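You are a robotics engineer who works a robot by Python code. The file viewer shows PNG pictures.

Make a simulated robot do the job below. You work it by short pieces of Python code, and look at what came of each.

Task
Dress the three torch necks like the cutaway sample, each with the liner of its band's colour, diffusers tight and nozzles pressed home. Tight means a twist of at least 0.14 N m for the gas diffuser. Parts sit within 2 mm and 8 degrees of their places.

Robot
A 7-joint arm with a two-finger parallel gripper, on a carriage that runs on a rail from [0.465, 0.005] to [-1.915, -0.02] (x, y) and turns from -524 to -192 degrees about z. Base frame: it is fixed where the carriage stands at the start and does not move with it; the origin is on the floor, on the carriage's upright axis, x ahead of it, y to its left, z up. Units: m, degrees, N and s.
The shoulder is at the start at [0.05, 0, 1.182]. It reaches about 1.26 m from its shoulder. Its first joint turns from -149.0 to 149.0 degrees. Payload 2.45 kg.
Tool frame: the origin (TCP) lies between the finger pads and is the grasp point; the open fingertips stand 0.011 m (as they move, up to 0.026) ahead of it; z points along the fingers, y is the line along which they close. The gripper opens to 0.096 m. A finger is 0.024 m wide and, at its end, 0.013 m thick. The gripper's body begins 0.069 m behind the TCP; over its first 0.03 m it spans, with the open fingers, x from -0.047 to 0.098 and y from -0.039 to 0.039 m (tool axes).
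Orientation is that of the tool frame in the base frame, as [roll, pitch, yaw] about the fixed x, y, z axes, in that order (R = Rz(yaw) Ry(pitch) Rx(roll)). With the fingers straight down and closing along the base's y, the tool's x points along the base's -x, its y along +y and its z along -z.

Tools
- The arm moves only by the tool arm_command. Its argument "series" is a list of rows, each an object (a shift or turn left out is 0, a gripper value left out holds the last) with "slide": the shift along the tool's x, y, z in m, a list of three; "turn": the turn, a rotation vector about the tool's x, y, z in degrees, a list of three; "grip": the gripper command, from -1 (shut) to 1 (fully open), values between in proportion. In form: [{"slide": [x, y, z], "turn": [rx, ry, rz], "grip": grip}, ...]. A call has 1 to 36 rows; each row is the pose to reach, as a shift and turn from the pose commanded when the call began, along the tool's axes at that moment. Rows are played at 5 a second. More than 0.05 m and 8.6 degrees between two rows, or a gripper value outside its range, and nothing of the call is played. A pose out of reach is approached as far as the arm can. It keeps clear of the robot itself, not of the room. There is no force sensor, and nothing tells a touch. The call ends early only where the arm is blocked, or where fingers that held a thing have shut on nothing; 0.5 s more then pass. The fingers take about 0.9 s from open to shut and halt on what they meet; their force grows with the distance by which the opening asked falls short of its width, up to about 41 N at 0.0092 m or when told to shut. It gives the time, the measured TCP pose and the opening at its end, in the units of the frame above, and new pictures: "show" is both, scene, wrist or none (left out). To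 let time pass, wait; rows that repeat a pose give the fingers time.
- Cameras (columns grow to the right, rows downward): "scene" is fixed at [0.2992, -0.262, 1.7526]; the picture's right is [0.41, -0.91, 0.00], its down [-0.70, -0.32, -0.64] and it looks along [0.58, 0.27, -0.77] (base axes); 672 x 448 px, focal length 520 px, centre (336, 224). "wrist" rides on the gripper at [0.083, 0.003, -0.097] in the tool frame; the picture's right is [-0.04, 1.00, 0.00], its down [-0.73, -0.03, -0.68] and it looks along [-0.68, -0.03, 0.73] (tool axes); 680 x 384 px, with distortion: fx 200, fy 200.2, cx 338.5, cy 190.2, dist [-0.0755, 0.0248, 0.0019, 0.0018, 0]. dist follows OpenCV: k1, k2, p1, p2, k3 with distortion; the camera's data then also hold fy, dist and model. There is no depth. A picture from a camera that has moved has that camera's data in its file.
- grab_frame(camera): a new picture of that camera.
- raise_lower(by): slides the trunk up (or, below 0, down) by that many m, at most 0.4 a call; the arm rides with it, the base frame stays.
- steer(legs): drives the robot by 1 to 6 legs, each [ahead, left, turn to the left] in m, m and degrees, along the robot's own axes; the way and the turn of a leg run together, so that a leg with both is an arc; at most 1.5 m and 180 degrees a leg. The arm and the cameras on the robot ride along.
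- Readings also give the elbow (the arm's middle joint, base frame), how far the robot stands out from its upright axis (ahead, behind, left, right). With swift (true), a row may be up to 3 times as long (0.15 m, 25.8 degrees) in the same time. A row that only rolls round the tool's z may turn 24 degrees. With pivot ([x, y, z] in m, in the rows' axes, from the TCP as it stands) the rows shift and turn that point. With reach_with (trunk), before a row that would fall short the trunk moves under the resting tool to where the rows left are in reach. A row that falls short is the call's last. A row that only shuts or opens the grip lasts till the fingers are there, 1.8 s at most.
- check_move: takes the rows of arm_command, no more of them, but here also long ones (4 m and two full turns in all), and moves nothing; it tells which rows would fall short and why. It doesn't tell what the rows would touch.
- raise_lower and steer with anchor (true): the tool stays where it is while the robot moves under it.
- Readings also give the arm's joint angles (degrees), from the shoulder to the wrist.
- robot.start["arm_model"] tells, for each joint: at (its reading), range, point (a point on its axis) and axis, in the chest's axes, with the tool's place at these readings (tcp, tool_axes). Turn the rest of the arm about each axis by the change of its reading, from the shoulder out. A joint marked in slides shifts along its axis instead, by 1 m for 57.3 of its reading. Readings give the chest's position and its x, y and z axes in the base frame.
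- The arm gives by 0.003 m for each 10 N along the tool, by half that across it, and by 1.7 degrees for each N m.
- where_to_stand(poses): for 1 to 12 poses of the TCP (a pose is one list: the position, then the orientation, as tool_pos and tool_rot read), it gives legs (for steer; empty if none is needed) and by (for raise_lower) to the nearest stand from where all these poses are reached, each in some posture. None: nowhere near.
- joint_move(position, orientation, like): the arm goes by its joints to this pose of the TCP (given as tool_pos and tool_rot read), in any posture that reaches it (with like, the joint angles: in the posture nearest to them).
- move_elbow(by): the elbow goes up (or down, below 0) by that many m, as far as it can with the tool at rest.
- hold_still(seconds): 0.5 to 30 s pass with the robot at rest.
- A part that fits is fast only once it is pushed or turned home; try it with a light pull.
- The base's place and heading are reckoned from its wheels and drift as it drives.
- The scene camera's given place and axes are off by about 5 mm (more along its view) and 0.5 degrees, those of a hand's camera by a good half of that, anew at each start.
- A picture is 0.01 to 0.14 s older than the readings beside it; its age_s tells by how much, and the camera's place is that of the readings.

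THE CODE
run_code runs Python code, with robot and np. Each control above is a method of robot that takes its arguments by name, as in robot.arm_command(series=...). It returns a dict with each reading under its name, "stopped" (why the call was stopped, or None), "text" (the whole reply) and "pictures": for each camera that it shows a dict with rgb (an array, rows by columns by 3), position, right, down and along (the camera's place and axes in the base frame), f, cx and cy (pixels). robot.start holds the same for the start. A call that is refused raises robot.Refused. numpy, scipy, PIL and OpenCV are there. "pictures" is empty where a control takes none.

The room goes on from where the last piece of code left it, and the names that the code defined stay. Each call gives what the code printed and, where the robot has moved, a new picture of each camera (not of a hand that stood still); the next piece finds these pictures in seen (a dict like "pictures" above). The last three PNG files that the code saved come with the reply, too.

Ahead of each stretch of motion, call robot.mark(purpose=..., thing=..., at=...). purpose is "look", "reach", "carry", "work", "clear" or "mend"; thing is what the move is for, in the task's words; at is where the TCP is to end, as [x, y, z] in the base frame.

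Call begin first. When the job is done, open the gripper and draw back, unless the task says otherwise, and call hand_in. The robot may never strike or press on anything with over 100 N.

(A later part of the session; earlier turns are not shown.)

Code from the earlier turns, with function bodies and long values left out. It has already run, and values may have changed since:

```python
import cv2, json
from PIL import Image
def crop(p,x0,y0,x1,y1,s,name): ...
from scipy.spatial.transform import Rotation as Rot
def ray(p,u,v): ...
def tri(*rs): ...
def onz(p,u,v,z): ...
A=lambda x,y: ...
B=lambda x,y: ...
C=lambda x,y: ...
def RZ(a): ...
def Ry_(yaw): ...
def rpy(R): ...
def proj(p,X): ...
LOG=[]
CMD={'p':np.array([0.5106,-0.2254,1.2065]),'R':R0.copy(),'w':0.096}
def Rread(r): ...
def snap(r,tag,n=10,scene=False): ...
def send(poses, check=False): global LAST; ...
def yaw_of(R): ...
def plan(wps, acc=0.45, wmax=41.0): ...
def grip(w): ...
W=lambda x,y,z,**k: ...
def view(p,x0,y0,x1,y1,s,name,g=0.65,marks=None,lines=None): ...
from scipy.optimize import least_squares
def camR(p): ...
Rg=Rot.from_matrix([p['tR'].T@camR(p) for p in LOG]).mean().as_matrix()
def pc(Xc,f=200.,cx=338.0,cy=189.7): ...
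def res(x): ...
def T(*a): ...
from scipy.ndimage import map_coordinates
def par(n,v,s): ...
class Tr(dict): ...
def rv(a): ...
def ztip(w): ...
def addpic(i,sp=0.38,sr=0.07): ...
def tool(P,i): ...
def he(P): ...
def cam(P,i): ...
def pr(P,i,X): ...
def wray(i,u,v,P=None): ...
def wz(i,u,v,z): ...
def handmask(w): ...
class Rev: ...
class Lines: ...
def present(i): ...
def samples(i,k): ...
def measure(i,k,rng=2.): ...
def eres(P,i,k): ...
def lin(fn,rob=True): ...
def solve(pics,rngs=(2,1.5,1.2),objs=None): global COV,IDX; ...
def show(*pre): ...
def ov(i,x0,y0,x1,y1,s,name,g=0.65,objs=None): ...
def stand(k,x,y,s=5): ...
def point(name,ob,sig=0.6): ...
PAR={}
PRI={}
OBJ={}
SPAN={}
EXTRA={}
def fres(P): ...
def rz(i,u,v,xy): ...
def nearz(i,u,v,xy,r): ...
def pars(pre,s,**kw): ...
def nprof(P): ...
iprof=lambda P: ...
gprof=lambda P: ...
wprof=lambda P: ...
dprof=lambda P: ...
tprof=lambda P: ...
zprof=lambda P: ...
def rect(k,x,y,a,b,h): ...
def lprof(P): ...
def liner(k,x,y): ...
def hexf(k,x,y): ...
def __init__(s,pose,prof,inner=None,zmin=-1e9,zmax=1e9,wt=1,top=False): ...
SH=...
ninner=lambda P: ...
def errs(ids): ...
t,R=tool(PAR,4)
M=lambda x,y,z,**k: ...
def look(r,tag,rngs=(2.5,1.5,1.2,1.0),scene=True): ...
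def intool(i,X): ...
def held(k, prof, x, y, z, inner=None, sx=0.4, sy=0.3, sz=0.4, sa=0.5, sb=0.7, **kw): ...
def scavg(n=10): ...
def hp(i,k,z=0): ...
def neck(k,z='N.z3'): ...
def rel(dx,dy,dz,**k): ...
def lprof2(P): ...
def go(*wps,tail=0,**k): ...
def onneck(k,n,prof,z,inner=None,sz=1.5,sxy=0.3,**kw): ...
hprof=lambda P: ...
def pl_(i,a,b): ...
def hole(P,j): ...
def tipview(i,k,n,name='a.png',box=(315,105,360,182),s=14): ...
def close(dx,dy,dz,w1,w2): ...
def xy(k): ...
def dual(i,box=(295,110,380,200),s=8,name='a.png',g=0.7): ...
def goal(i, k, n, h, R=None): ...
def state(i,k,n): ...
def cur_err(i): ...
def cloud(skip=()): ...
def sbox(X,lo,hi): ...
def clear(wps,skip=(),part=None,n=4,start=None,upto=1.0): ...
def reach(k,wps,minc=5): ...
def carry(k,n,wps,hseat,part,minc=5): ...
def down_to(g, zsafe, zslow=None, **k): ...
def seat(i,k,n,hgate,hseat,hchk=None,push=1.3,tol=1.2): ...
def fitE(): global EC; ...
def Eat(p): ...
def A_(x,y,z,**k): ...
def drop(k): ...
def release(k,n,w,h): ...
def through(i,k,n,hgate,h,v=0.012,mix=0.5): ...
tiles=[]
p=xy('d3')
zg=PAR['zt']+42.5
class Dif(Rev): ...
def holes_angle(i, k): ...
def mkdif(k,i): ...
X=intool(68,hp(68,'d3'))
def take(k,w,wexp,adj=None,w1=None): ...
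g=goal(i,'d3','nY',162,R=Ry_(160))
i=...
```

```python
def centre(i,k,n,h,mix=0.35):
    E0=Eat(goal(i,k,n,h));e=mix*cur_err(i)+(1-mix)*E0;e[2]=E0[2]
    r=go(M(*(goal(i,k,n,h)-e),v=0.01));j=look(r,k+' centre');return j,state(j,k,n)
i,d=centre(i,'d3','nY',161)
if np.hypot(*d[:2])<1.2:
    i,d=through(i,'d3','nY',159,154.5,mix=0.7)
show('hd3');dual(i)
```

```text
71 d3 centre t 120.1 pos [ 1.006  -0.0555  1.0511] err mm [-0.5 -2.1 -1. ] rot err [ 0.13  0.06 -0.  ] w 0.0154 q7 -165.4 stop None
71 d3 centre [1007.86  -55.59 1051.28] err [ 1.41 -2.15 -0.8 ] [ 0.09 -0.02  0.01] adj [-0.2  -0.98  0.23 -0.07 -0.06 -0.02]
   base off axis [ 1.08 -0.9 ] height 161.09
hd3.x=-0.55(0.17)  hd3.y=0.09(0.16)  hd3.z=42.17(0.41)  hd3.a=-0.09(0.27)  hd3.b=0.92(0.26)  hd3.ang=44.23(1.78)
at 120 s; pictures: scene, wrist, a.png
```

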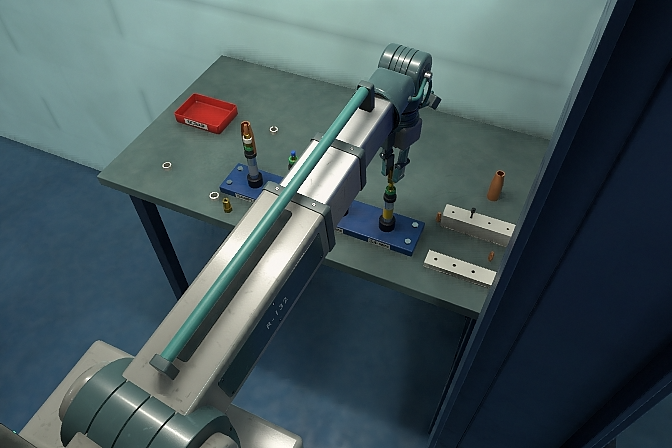

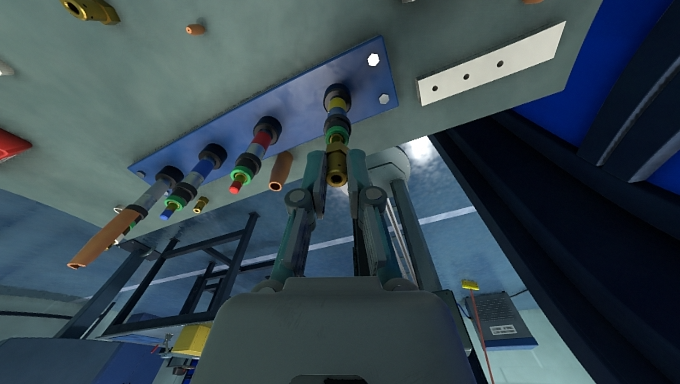

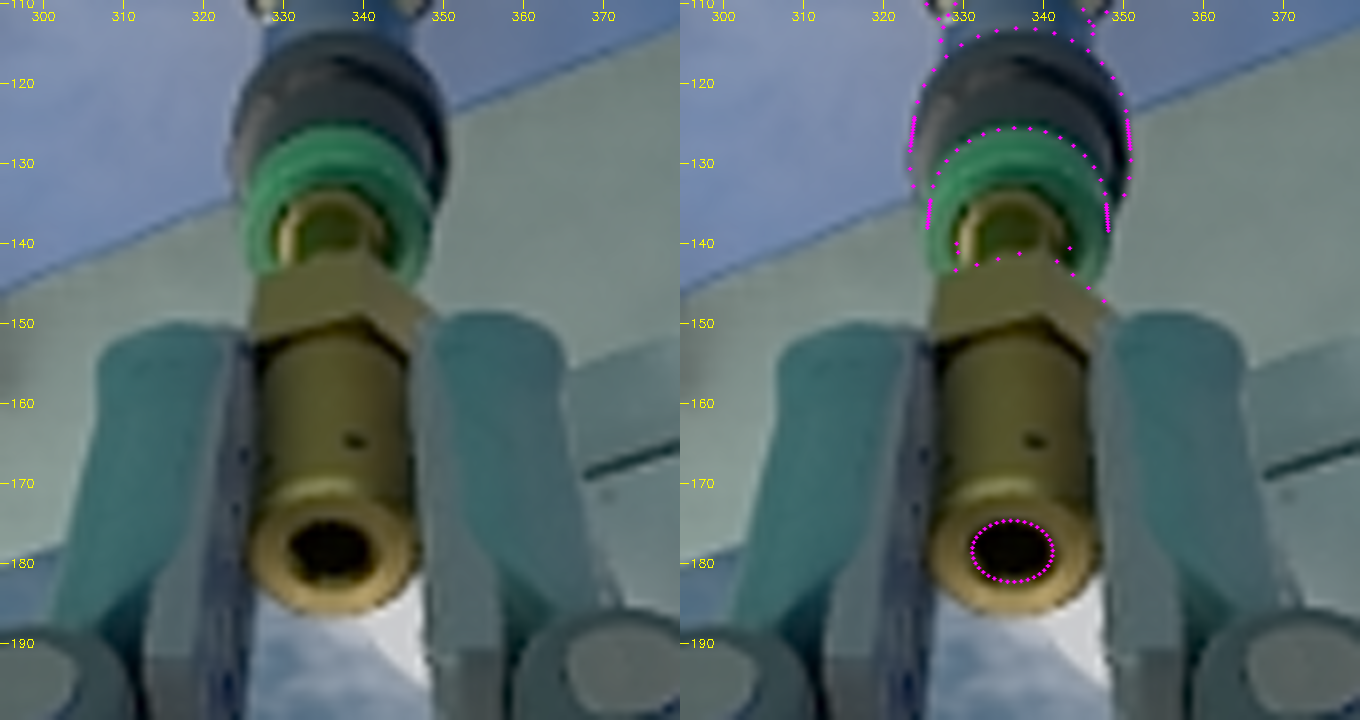

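```python
def refit_given():
    global GV
    def f(x):
        o=[]
        for p in LOG:
            o+=list((p['position']-p['tp']-p['tR']@x[:3]/1e3-x[3:6]/1e3)*1e3/0.7)
            o+=list(Rot.from_matrix(camR(p)@(rv(x[9:12])@p['tR']@Rg@rv(x[6:9])).T).as_rotvec(degrees=True)/0.07)
        return np.r_[o,(x[:3]-[83,3,-97])/[0.5,0.5,0.01],x[11]/0.001]
    s=least_squares(f,np.r_[83,3,-97,np.zeros(9)]);GV=s.x;print(s.x.round(2),s.fun[:-4].reshape(-1,6).std(0),s.fun[:-4].reshape(-1,6)[-10:].round(1))
refit_given()
def prior_of(i):
    p=LOG[i];R=rv(GV[9:12]).T@camR(p)@(Rg@rv(GV[6:9])).T;Rm=Rot.from_matrix([R,p['tR']]).mean().as_matrix()
    return (p['position']*1e3-GV[3:6]-Rm@GV[:3]+p['tp']*1e3)/2,Rm
def setprior(i):
    p=LOG[i];t,R=prior_of(i);m=np.r_[t-p['mp'],Rot.from_matrix(R@p['mR'].T).as_rotvec(degrees=True)]
    dup=np.linalg.norm(p['tp']-LOG[i-1]['tp'])<0.0005 and np.allclose(p['cR'],LOG[i-1]['cR'])
    for j in range(6): PRI[f'p{i}_{j}']=(m[j],(1.5 if dup else 0.38) if j<3 else (0.2 if dup else 0.05))
    return m
for j in range(2,len(LOG)): setprior(j)
_addpic=addpic
def addpic(i,*a):
    _addpic(i,*a);m=setprior(i)
    for j in range(6): PAR[f'p{i}_{j}']=m[j]
solve([],(0,0));solve([68,69,70,71],(1,1));show('hx','hy','hz','zt','fg','hd3');errs([62,68,69,70,71]);state(71,'d3','nY');ids,rs=fitE();print(rs[-6:]);print(intool(16,neck('nY')))
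```

```text
[ 82.73   3.5  -97.     1.71   1.08  -0.88  -0.02   0.03  -0.09   0.01   0.02   0.  ] [1.3612 1.1034 1.2282 0.8364 0.9734 0.9372] [[ 3.2 -0.7  0.1 -0.9  1.9 -0.9]
 [ 3.2 -0.7  0.1 -1.   1.9 -0.9]
 [ 0.7  0.9 -0.6  0.6  0.8  1.6]
 [-0.3 -0.3 -0.3  0.9 -0.3  0.7]
 [ 0.3  1.7  0.1  0.8 -0.2  0.8]
 [-0.4  0.5 -0.2 -0.5 -1.3 -1.4]
 [-0.3  1.  -0.9  0.7  0.8 -0.4]
 [-1.4 -0.3 -0.2 -0.5  0.6  0.7]
 [ 0.2  1.5 -0.4 -1.1 -0.9 -1.3]
 [ 0.3  0.8  0.3  0.2 -0.9 -0.4]]
hx=87.07(0.12)
hy=4.88(0.08)
hz=-97.17(0.40)
zt=849.29(0.40)
fg.hw=12.06(0.12)  fg.L=43.29(0.29)  fg.z1=10.75(0.30)  fg.z2=26.07(0.30)  fg.e1=0.32(0.15)  fg.e2=1.54(0.17)  fg.e3=1.68(0.19)
hd3.x=0.35(0.17)  hd3.y=-0.04(0.16)  hd3.z=41.07(0.41)  hd3.a=-0.13(0.27)  hd3.b=0.95(0.26)  hd3.ang=44.32(1.77)
62 at g3 [1091.23  316.04  877.08] err [ 0.41 -0.1  -0.19] [-0.11  0.18  0.21] adj [-1.15 -0.61 -0.68  0.01  0.03 -0.01]
68 at d3 [1198.8    43.98  888.93] err [ 1.21  0.48 -1.01] [-0.03 -0.05 -0.19] adj [-1.3   0.12 -0.11 -0.04  0.02 -0.01]
69 grip d3 [1197.11   43.19  890.39] err [ 0.81 -0.31 -0.75] [-0.07 -0.04 -0.19] adj [-1.07  0.7  -0.08 -0.04  0.05 -0.06]
70 d3 gate [1007.96  -56.12 1053.13] err [ 0.24 -2.13  0.04] [ 0.07  0.04 -0.11] adj [-1.46 -0.54  0.45 -0.05 -0.   -0.1 ]
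71 d3 centre [1006.23  -55.72 1051.45] err [-0.23 -2.29 -0.62] [ 0.09  0.   -0.04] adj [-1.83 -1.11  0.41 -0.08 -0.04 -0.07]
   base off axis [ 1.09 -0.95] height 161.09
[[-0.0449 -1.0709 -0.5081]
 [ 0.4348  0.6994  0.3431]
 [ 0.4262  0.1807  0.1464]
 [ 0.1888 -0.1981 -0.2427]] [0.7262 0.5489 0.5903]
[[ 0.9698  0.3074 -0.7484]
 [ 1.7042  0.2475  0.5614]
 [-0.1516  0.2923 -0.1971]
 [ 0.477  -0.3711 -0.0831]
 [ 0.9791  0.7608 -0.9785]
 [ 0.4832 -0.9414  0.6673]]
[ 0.3481 -0.6906 27.1129]
at 120 s; pictures: none, as the robot has not moved
```

```python
i,d=through(71,'d3','nY',159,153.5,mix=0.75)
if d[2]<156:
    i,d=through(i,'d3','nY',150,145,mix=0.75,v=0.02)
show('hd3');dual(i)
```

```text
72 d3 in t 121.5 pos [ 1.0048 -0.0547  1.0442] err mm [-0.6 -1.9 -0.3] rot err [ 0.13  0.06 -0.  ] w 0.0154 q7 -165.3 stop None
72 d3 in [1004.6   -54.65 1044.23] err [-0.77 -1.89 -0.25] [ 0.09  0.01 -0.04] adj [-1.53 -1.07  0.37 -0.06 -0.07 -0.07]
   base off axis [-0.39  0.01] height 153.88
73 d3 in t 122.4 pos [ 1.0058 -0.0532  1.0399] err mm [ 0.2 -0.3  3.9] rot err [ 0. -0.  0.] w 0.0154 q7 -165.2 stop None
73 d3 in [1005.81  -53.54 1039.77] err [ 0.18 -0.6   3.82] [-0.01 -0.05 -0.05] adj [-2.12 -0.73  0.23 -0.06 -0.06 -0.09]
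   base off axis [0.82 1.01] height 149.43
hd3.x=0.43(0.13)  hd3.y=0.04(0.13)  hd3.z=40.98(0.40)  hd3.a=-0.20(0.21)  hd3.b=1.07(0.20)  hd3.ang=43.97(1.25)
at 122 s; pictures: scene, wrist, a.png
```

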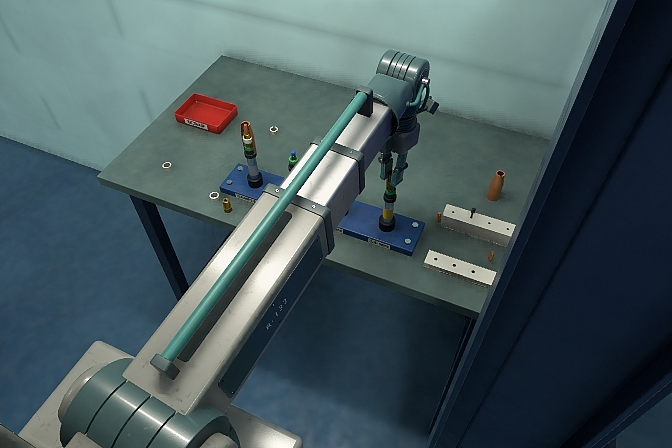

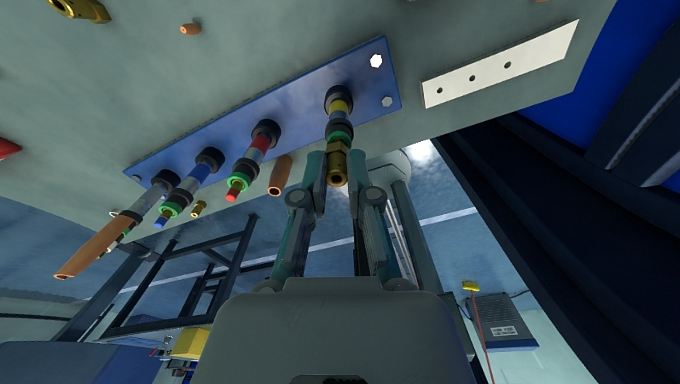

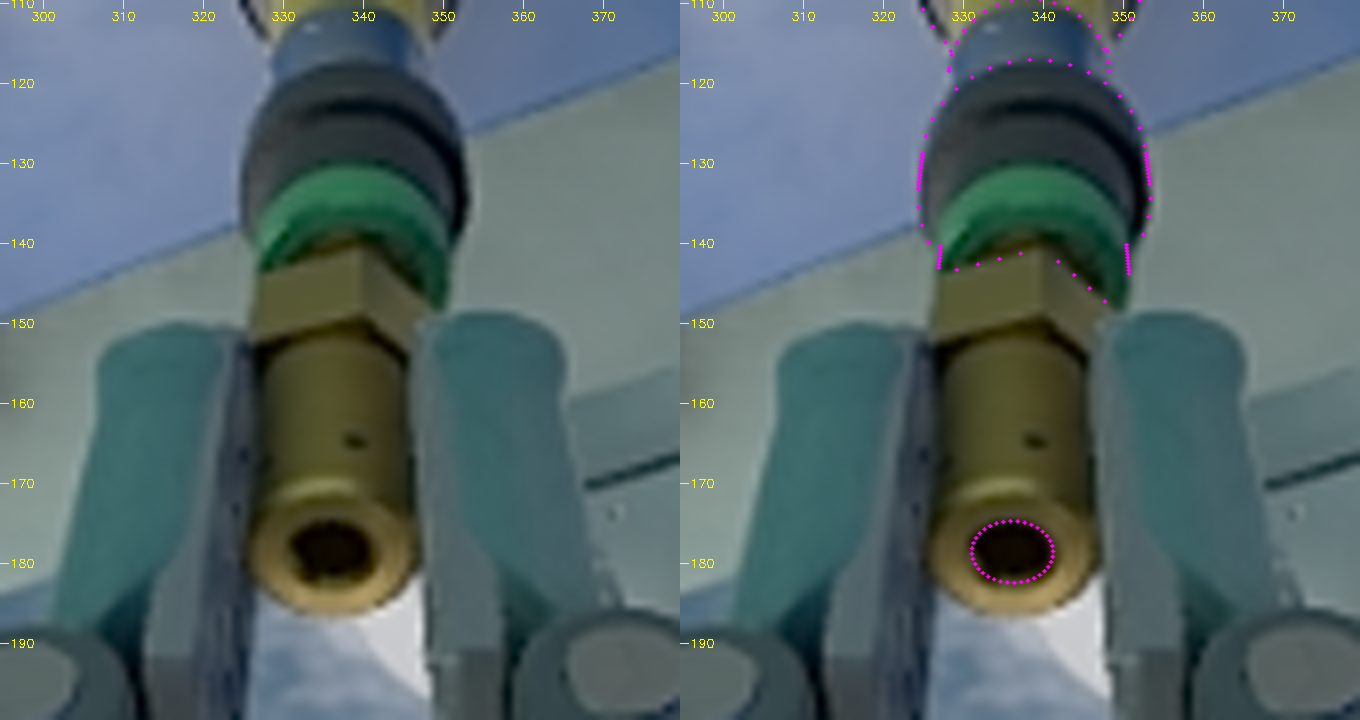

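```python
r=go(rel(-0.4,-0.5,3.3,v=0.02,r=0.0005),rel(-0.75,-0.9,3.3,v=0.004,r=0.0002),rel(-0.75,-0.9,0.5,v=0.008));i=look(r,'d3 in2');d=state(i,'d3','nY');dual(i)
```

```text
74 d3 in2 t 123.4 pos [ 1.0058 -0.0541  1.0402] err mm [ 0.9 -0.3  3.7] rot err [ 0.28 -0.1   0.  ] w 0.0154 q7 -165.4 stop None
74 d3 in2 [1005.97  -53.96 1039.57] err [ 1.09 -0.12  3.11] [ 0.23 -0.11 -0.03] adj [-1.55 -1.11 -0.08 -0.05 -0.03 -0.05]
   base off axis [1.03 0.7 ] height 149.23
at 123 s; pictures: scene, wrist, a.png
```

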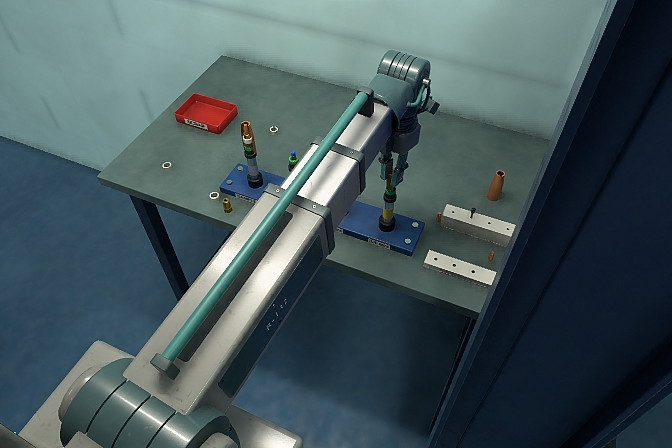

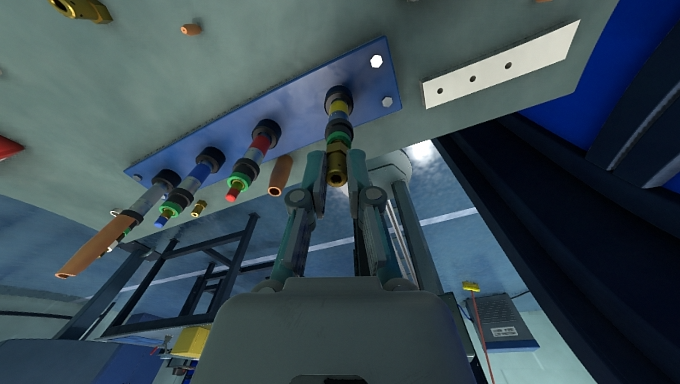

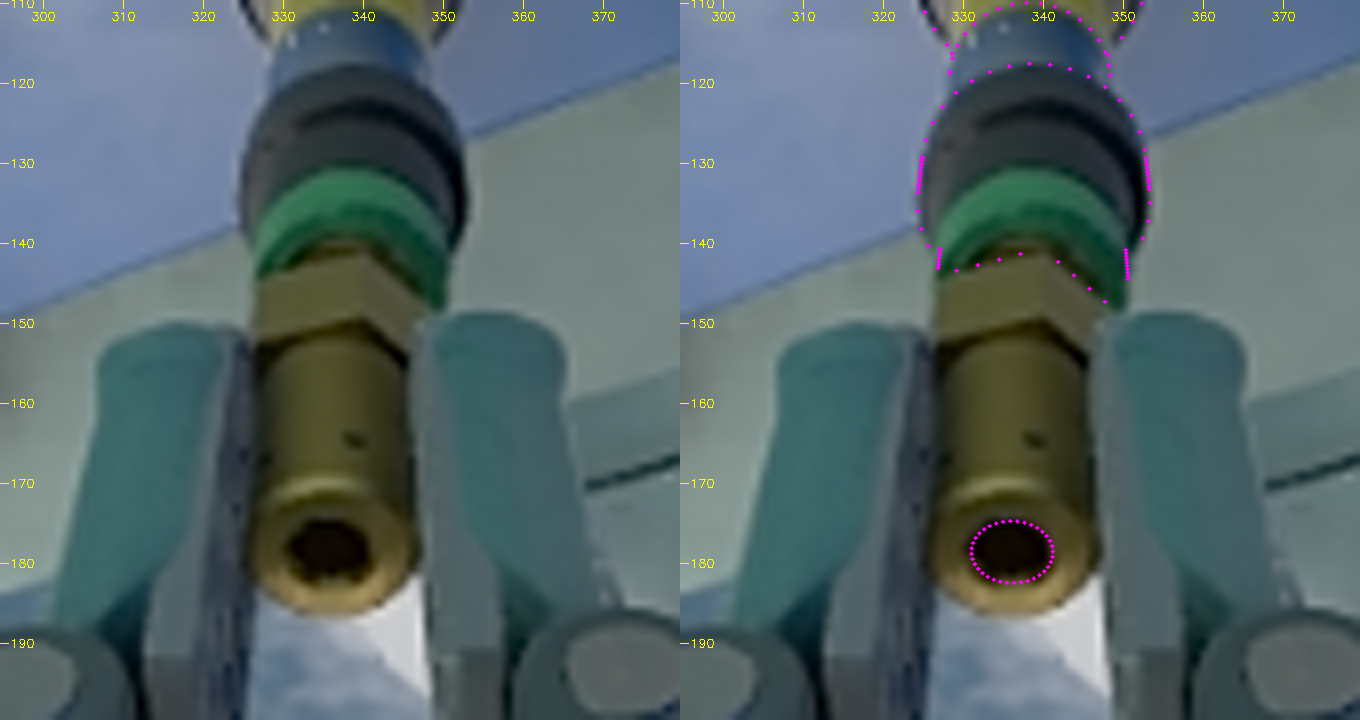

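```python
def turn(k,n,yaw1,h0,h1,step=20,e=None,w=None,ease=True,yaw0=None):
    y0=yaw_of(CMD['R']) if yaw0 is None else yaw0
    nn=int(np.ceil(abs(yaw1-y0)/step))+(1 if ease else 0);wt=np.ones(nn)
    if ease and nn>2: wt[0]=wt[-1]=0.5
    s=np.cumsum(wt)/wt.sum();c=np.array([PAR['h'+k+'.'+q] for q in 'xyz']);ps=[]
    for t in s:
        R=Ry_(y0+(yaw1-y0)*t);g=np.r_[xy(n),PAR['zt']+h0+(h1-h0)*t]-R@c
        ps.append(((g-(Eat(g) if e is None else e))/1e3,R,CMD['w'] if w is None else w))
    r=send(ps)
    if r['stopped']: raise RuntimeError('stopped')
    return r
robot.mark(purpose='work',thing='gas diffuser',at=[float(x) for x in goal(i,'d3','nY',139.5)/1e3])
print(Eat(goal(i,'d3','nY',145)))
r=turn('d3','nY',125,146.5,146,step=12,e=np.array([-0.2,-1.15,-0.55]));i=look(r,'d3 turn');d=state(i,'d3','nY');print(holes_angle(i,'hd3'));dual(i)
```

```text
[-0.2643 -1.1854 -0.6071]
75 d3 turn t 124.8 pos [ 1.0051 -0.0534  1.0374] err mm [-0.3 -0.2  0.5] rot err [-0.08 -0.06 -0.1 ] w 0.0154 q7 -130.3 stop None
75 d3 turn [1004.94  -53.81 1037.04] err [-0.47 -0.63  0.15] [-0.09 -0.06  0.02] adj [-1.88 -0.12 -0.71 -0.02  0.01 -0.  ]
   base off axis [-0.21  0.45] height 146.7
(np.float32(-0.5848891), np.float64(43.47569341500355), np.float64(27.0))
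at 125 s; pictures: scene, wrist, a.png
```

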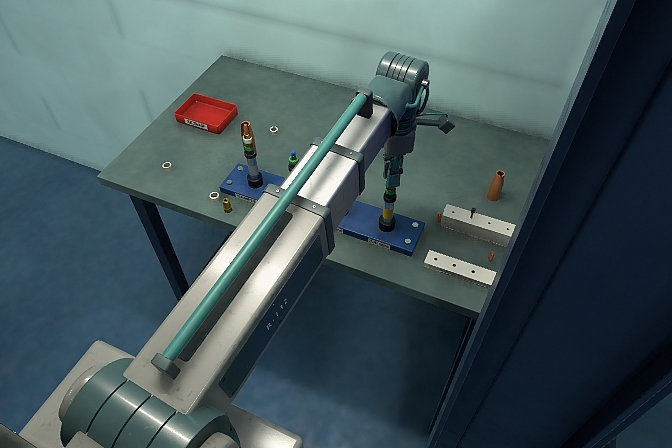

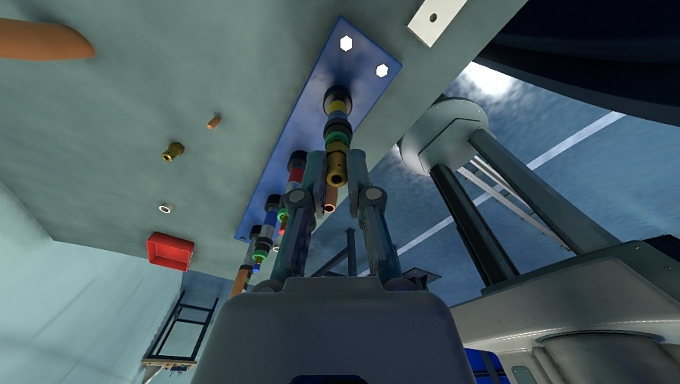

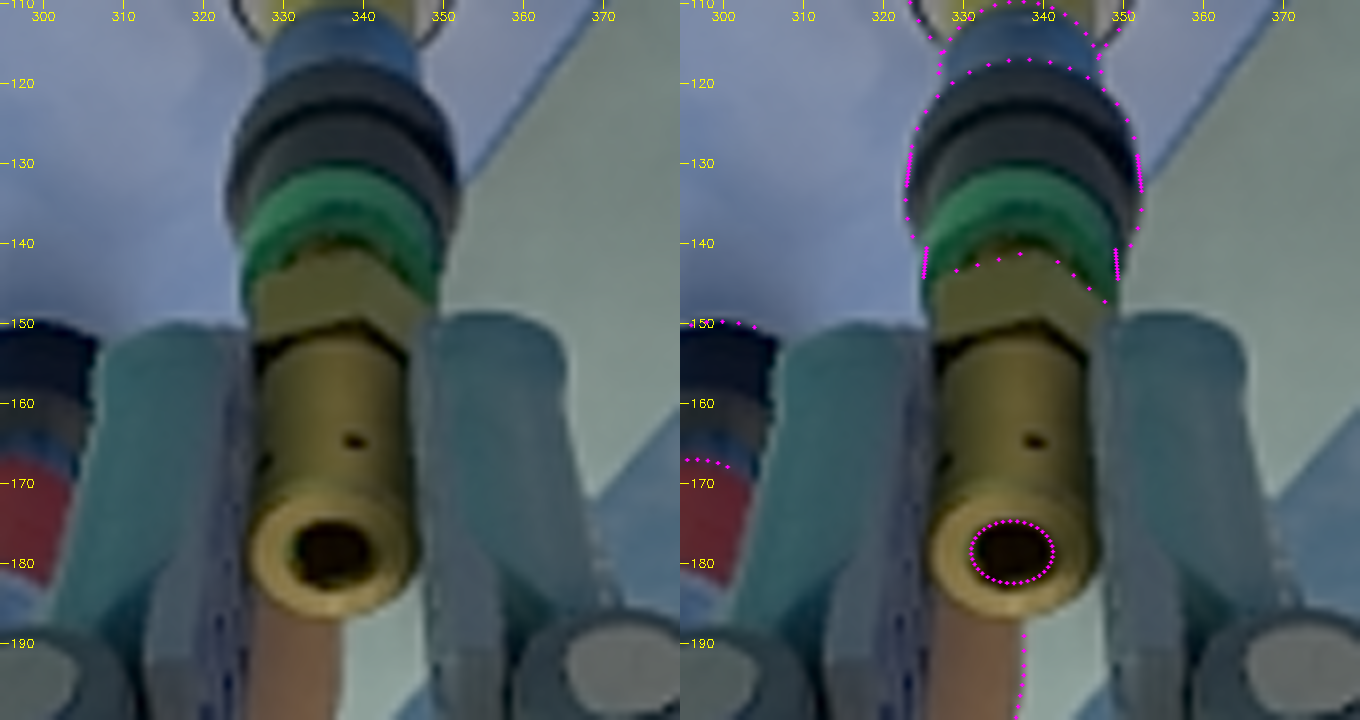

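```python
r=go(rel(0,0,-5.5,v=0.02));i=look(r,'d3 down');d=state(i,'d3','nY');print(holes_angle(i,'hd3'));dual(i)
```

```text
76 d3 down t 125.3 pos [ 1.005  -0.0546  1.0348] err mm [-0.4 -1.4  3.4] rot err [-0.08 -0.06 -0.1 ] w 0.0154 q7 -130.3 stop None
76 d3 down [1004.94  -54.07 1034.18] err [-0.47 -0.89  2.79] [-0.1  -0.12 -0.01] adj [-1.82 -0.31 -0.53 -0.03 -0.06  0.03]
   base off axis [-0.15  0.13] height 143.84
(np.float32(-0.5911314), np.float64(42.48670730044455), np.float64(26.5))
at 125 s; pictures: scene, wrist, a.png
```

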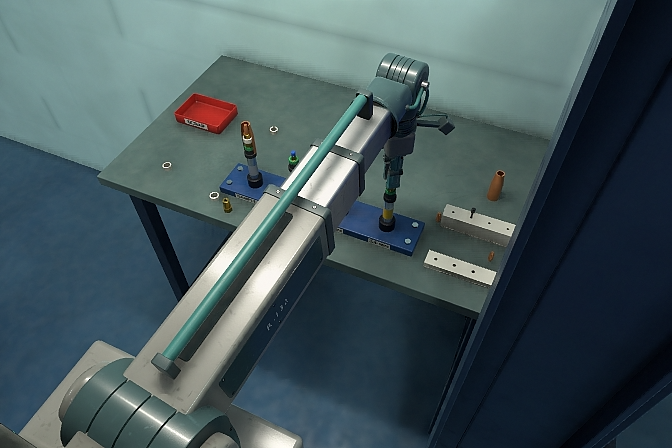

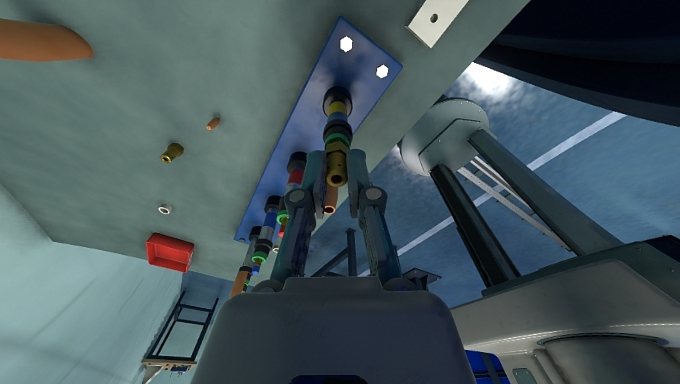

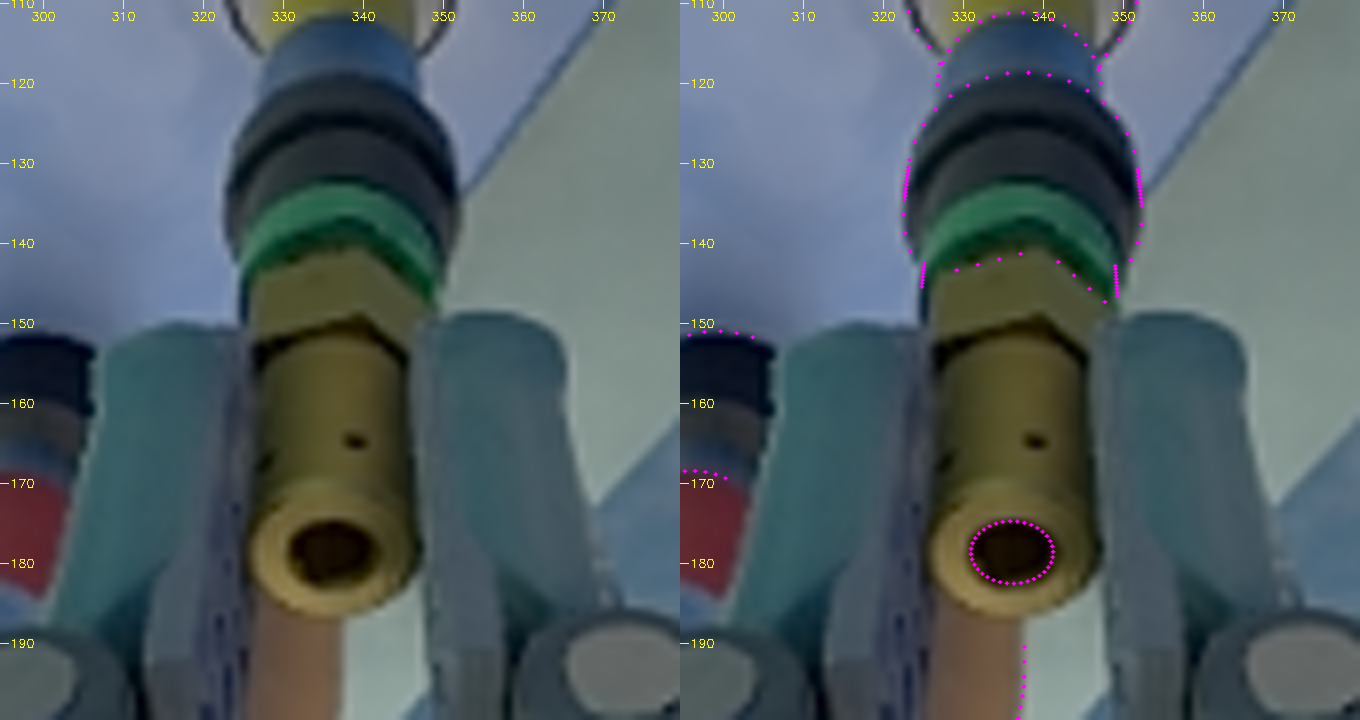

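```python
EY=np.array([-0.3,-1.1,-0.55])
r=turn('d3','nY',-15,141.5,140.8,step=23,e=EY,yaw0=125);i=look(r,'d3 turn');d=state(i,'d3','nY');print(holes_angle(i,'hd3'));dual(i)
```

```text
77 d3 turn t 127.5 pos [ 1.0049 -0.0554  1.0344] err mm [-1.2 -1.6  2.7] rot err [-0.07  0.12  0.1 ] w 0.0154 q7 9.6 stop None
77 d3 turn [1005.87  -54.83 1033.87] err [-0.21 -1.05  2.18] [0.04 0.05 0.08] adj [ 0.66 -0.2   0.08  0.07 -0.01 -0.01]
   base off axis [0.05 0.08] height 143.53
(np.float32(-0.45002797), np.float64(43.473851256631974), np.float64(27.0))
at 127 s; pictures: scene, wrist, a.png
```

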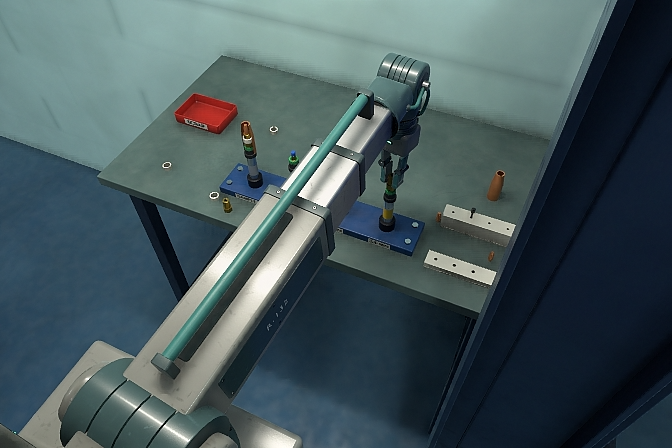

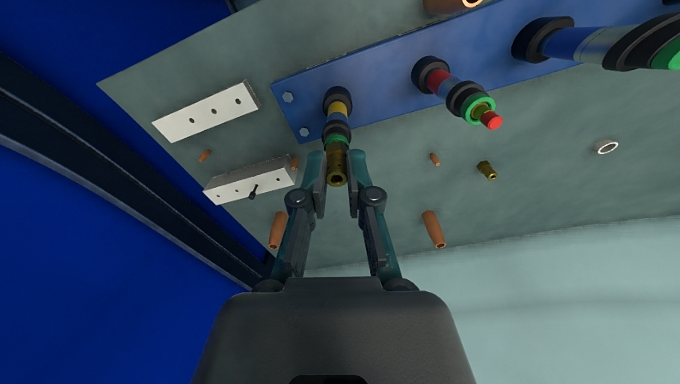

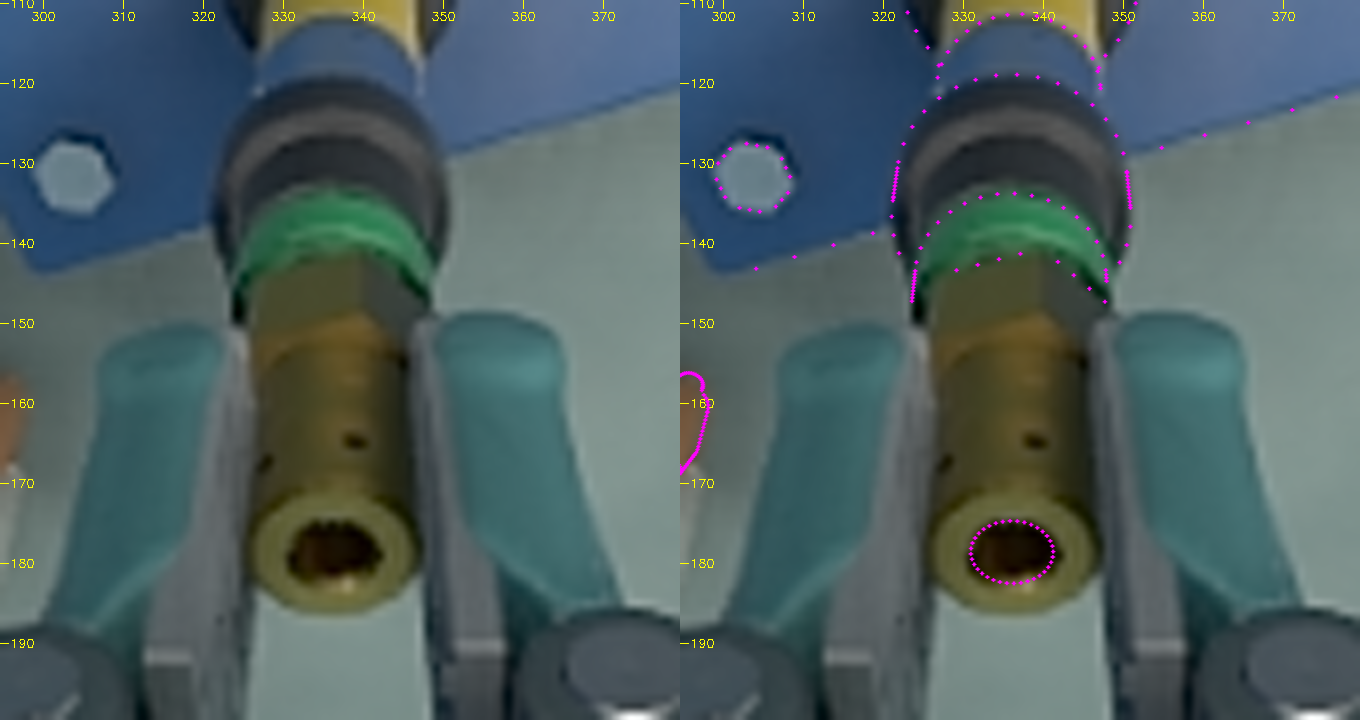

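```python
r=turn('d3','nY',-173,140.8,140.4,step=23,e=EY,yaw0=-15);i=look(r,'d3 turn');d=state(i,'d3','nY');print(holes_angle(i,'hd3'));dual(i);print(r['text'])
```

```text
78 d3 turn t 129.6 pos [ 1.0048 -0.0543  1.0334] err mm [-0.4 -0.7  2.1] rot err [-0. -0. -0.] w 0.0154 q7 167.7 stop None
78 d3 turn [1004.66  -54.5  1033.26] err [-0.53 -0.94  1.97] [-0.08 -0.05  0.02] adj [-1.46 -1.04 -0.05 -0.09 -0.03 -0.02]
   base off axis [-0.14  0.12] height 142.92
(np.float32(-0.33621648), np.float64(44.49065629127884), np.float64(27.0))
time: 129.6
tool_pos: [1.0048, -0.0543, 1.0334]
tool_rot: [180.0, 0.0, 7.0]
gripper_width: 0.0154
joint angles: [5.1, 96.1, 4.9, 4.9, 0.0, -96.1, 167.7]
elbow: [0.9026, -0.0432, 1.2382]
joints allow a turn about the tool's z of: [0.0, -340.0]
trunk travel left (down, up): [-0.687, 0.023]
robot x, y, heading: [0.3305, 0.0026, -0.2]
stands out: [0.782, 2.458, 0.3, 0.218]
chest position: [0.331, 0.0034, 1.1838]
chest axes: [[1.0, -0.0046, 0.0006], [0.0046, 1.0, 0.0], [-0.0006, 0.0, 1.0]]
at 130 s; pictures: scene, wrist, a.png
```

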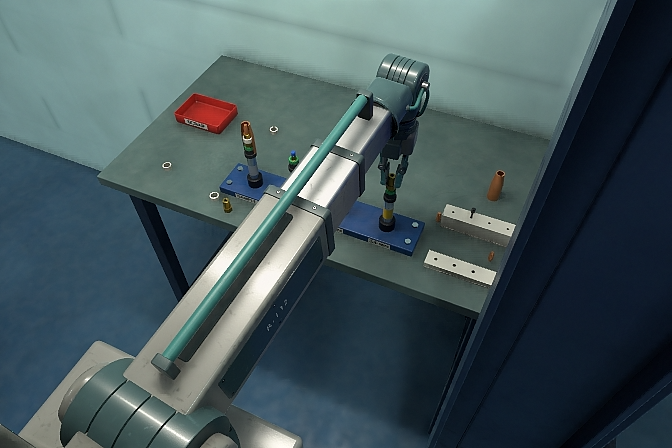

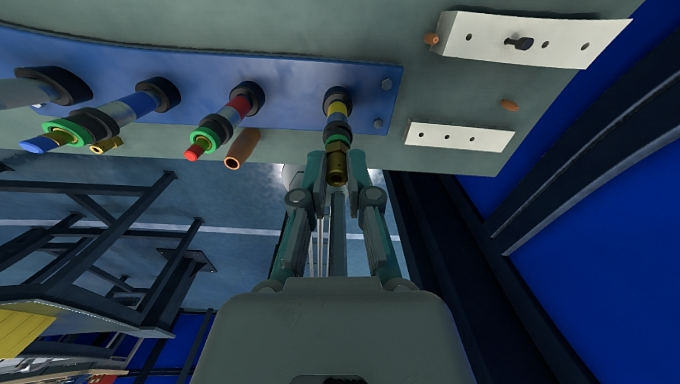

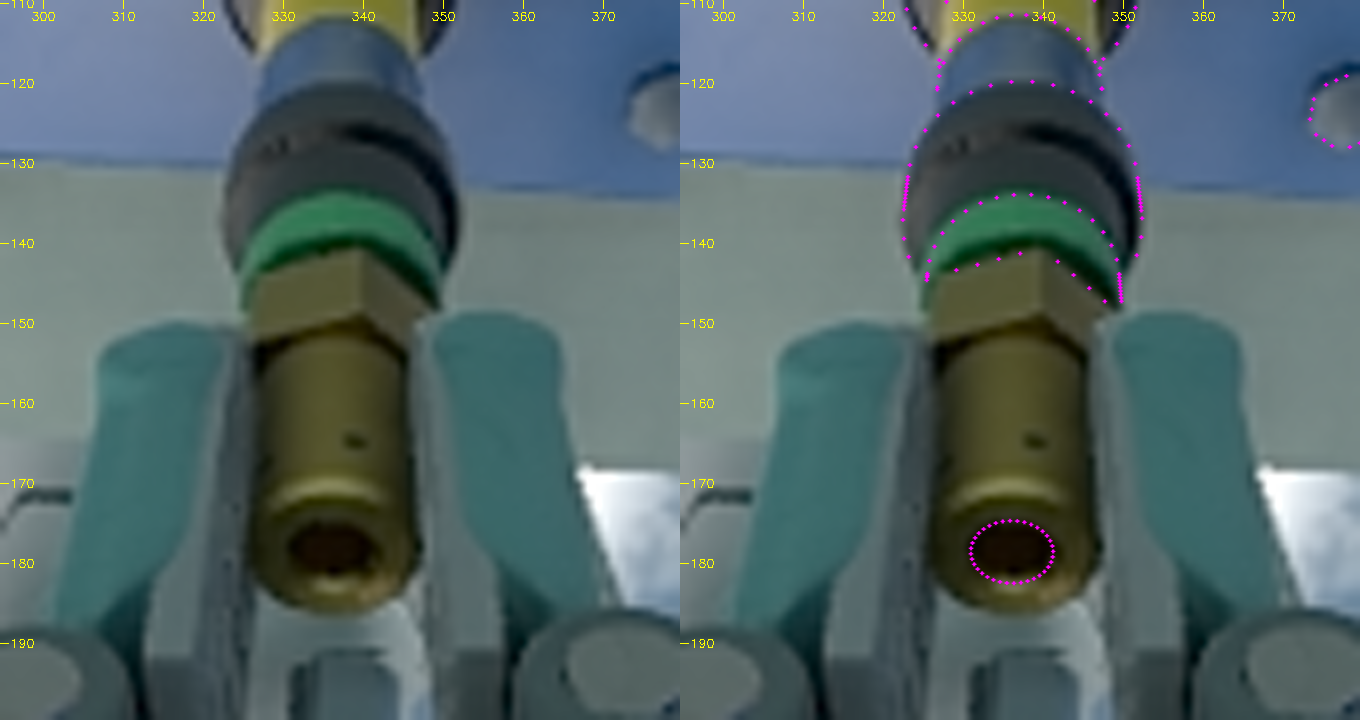

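```python
def dark(i,u,v,r=2):
    Y=LOG[i]['ycc'][0];u=int(round(u));v=int(round(v));W_=Y[v-r:v+r+1,u-r:u+r+1];j=np.unravel_index(W_.argmin(),W_.shape);v+=j[0]-r;u+=j[1]-r
    W_=Y[v-2:v+3,u-2:u+3];w=np.maximum((np.median(W_)*0.7+W_.min()*0.3)-W_,0);g=np.mgrid[-2:3,-2:3];return u+(w*g[1]).sum()/w.sum(),v+(w*g[0]).sum()/w.sum()
for j,uv,k in((31,(489.5,168.3),'nS'),(31,(502,163.3),'nS'),(28,(452.2,129.5),'nS'),(28,(461.3,125),'nS'),(32,(542.7,156),'d1'),(32,(532.7,165.7),'d1'),(38,(187.2,149),'d1'),(38,(174.5,142),'d1'),(68,(342,164.2),'d3')):
    print(j,k,round(nearz(j,*dark(j,*uv),xy(k),7.55)-PAR['zt'],2))
```

```text
31 nS 167.63
31 nS 167.53
28 nS 167.53
28 nS 167.13
32 d1 27.53
32 d1 27.43
38 d1 27.43
38 d1 27.23
68 d3 27.13
at 130 s; pictures: none, as the robot has not moved
```

```python
def spin(n,y0,y1,z0,z1,w,e,step=23.5):
    nn=int(np.ceil(abs(y1-y0)/step))+1;wt=np.ones(nn);wt[0]=wt[-1]=0.5;s=np.cumsum(wt)/wt.sum()
    return [((np.r_[xy(n),z0+(z1-z0)*t]-e)/1e3,Ry_(y0+(y1-y0)*t),w) for t in s]
NG={}
def regrip(k,n,y0,y1,h,e,w=0.0085):
    # open, wind back from y0 to y1, close again with the diffuser's base 41.5 mm below the TCP
    z=PAR['zt']+h+41.5;p0=(np.r_[xy(n),z]-e)/1e3;old='h'+k+'_'*NG.get(k,0);drop(old);SPAN[old]=(SPAN[old][0],len(LOG)-1)
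    ps=[(CMD['p']*[1,1,0]+p0*[0,0,1],CMD['R'],0.016),(CMD['p']*[1,1,0]+p0*[0,0,1],CMD['R'],0.026)]+spin(n,y0,y1,z,z,0.026,e);ps.append((ps[-1][0],ps[-1][1],w))
    r=send(ps);assert not r['stopped']
    NG[k]=NG.get(k,0)+1;kk=k+'_'*NG[k]
    held('h'+kk,dprof,0,0,41.5,inner=SH['d'][1],sx=2,sy=0.5,sz=3,sa=0.2,sb=0.2);par('h'+kk+'.b',0.8,0.3)
    snap(r,kk+' regrip',scene=True);i=len(LOG)-1;addpic(i)
    EXTRA['h'+kk]=lambda P:(OBJ['h'+kk].pose(P,i)[0][:2]-[P[n+'.x'],P[n+'.y']])/0.1
    OBJ['h'+kk].zmin=13;solve([i],(2.5,1.5));b=mkdif('h'+kk,i);solve([i],(1.2,1));errs([i]);print('   hole',np.round(b,1),'part in tool',intool(i,hp(i,'h'+kk)).round(2));return i,kk,state(i,kk,n)
def stroke(kk,n,y0,y1,dz,e):
    z=CMD['p'][2]*1e3+e[2];r=send(spin(n,y0,y1,z,z-dz,CMD['w'],e))
    i=look(r,kk+' turn');d=state(i,kk,n);b=holes_angle(i,'h'+kk);print('   hole',np.round(b,1));return i,d,b
i,kk,d=regrip('d3','nY',-173,163,142.9,EY)
i,d,b=stroke(kk,'nY',163,-173,1.5,EY)
def pair(a,b,name='a.png',box=(300,115,375,195)): Image.fromarray(np.hstack([view(LOG[j],*box,8,None,g=0.7) for j in(a,b)])).save(name)
pair(i-1,i)
```

```text
79 d3_ regrip t 134.8 pos [ 1.0053 -0.0549  1.0343] err mm [-0.3 -1.3 -0.1] rot err [0.03 0.1  0.1 ] w 0.0146 q7 -168.3 stop None
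79 d3_ regrip [1005.45  -54.67 1034.14] err [-0.18 -1.07 -0.29] [-0.01 -0.06 -0.07] adj [-1.88 -0.66  0.24 -0.06 -0.09 -0.15]
   hole [-0.4  5.8 26.5] part in tool [-0.1   0.08 41.21]
   base off axis [ 0.05 -0.02] height 143.45
80 d3_ turn t 138.6 pos [ 1.0052 -0.0546  1.0333] err mm [-0.4 -1.   0.4] rot err [-0.  -0.   0.2] w 0.0146 q7 167.5 stop None
80 d3_ turn [1005.32  -54.5  1032.92] err [-0.32 -0.9  -0.01] [ 0.03 -0.07  0.13] adj [-1.25 -1.11 -0.04 -0.03 -0.06 -0.01]
   base off axis [-0.    0.13] height 142.04
   hole [-0.4  5.9 27. ]
at 139 s; pictures: scene, wrist, a.png
```

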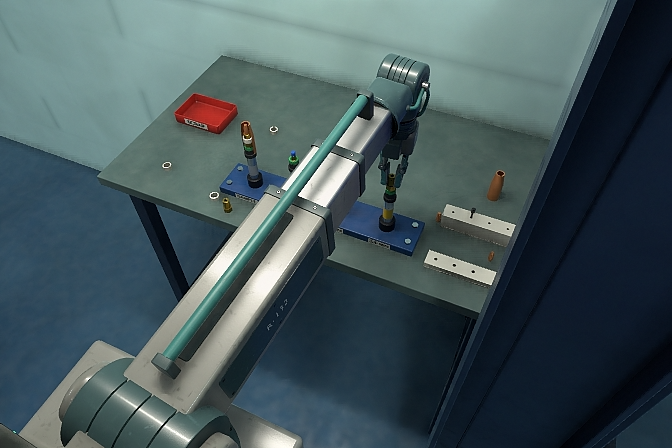

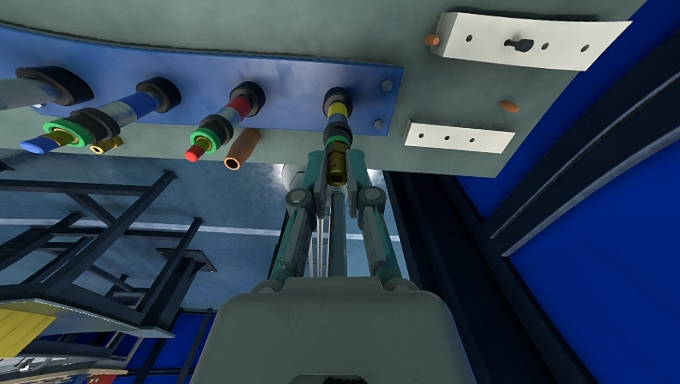

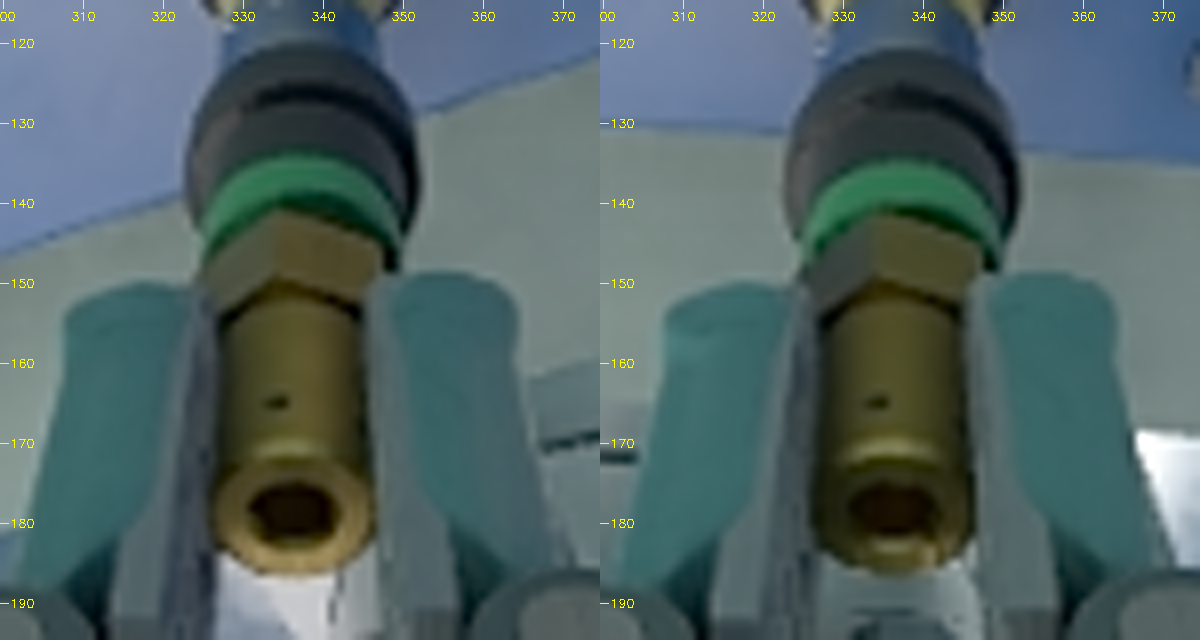

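```python
def holez(i,k,n):
    b=holes_angle(i,k);o,R=OBJ[k].pose(PAR,i);a0=np.degrees(np.arctan2(*(R.T@(cam(PAR,i)[0]-o))[1::-1]));a=np.radians(a0+(b[1]-a0+30)%60-30)
    uv=pr(PAR,i,o+R@[7.5*np.cos(a),7.5*np.sin(a),b[2]])[0];return round(nearz(i,*dark(i,*uv),xy(n),7.55)-PAR['zt']-27.35,2)
print([holez(j,'hd3','nY') for j in(76,77,78)],[holez(j,'hd3_','nY') for j in(79,80)])
i,kk,d=regrip('d3','nY',-173,163,141.8,EY)
i,d,b=stroke(kk,'nY',163,-173,1.3,EY);pair(i-1,i);print(holez(i-1,'h'+kk,'nY'),holez(i,'h'+kk,'nY'))
```

```text
[np.float64(144.43), np.float64(143.93), np.float64(143.53)] [np.float64(143.63), np.float64(142.43)]
81 d3__ regrip t 143.8 pos [ 1.0049 -0.054   1.0325] err mm [-0.7 -0.4 -0.9] rot err [ 0.19 -0.06  0.1 ] w 0.0159 q7 -168.5 stop None
81 d3__ regrip [1005.75  -54.72 1032.27] err [ 0.15 -1.12 -1.1 ] [ 0.06 -0.01  0.09] adj [-1.6  -1.29  0.43 -0.11  0.01 -0.09]
   hole [-0.4 32.8 26.5] part in tool [-0.42  0.14 40.36]
   base off axis [ 0.04 -0.02] height 142.38
82 d3__ turn t 148.1 pos [ 1.0061 -0.0546  1.0313] err mm [ 0.5 -1.  -0.8] rot err [ 0.11 -0.09  0.  ] w 0.0159 q7 167.7 stop None
82 d3__ turn [1005.78  -54.37 1031.1 ] err [ 0.19 -0.8  -0.97] [ 0.02 -0.04 -0.01] adj [-1.95 -1.59 -0.45 -0.08 -0.01 -0.04]
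   base off axis [0.1  0.11] height 140.94
   hole [-0.2 35.8 27. ]
142.42 141.42
at 148 s; pictures: scene, wrist, a.png
```

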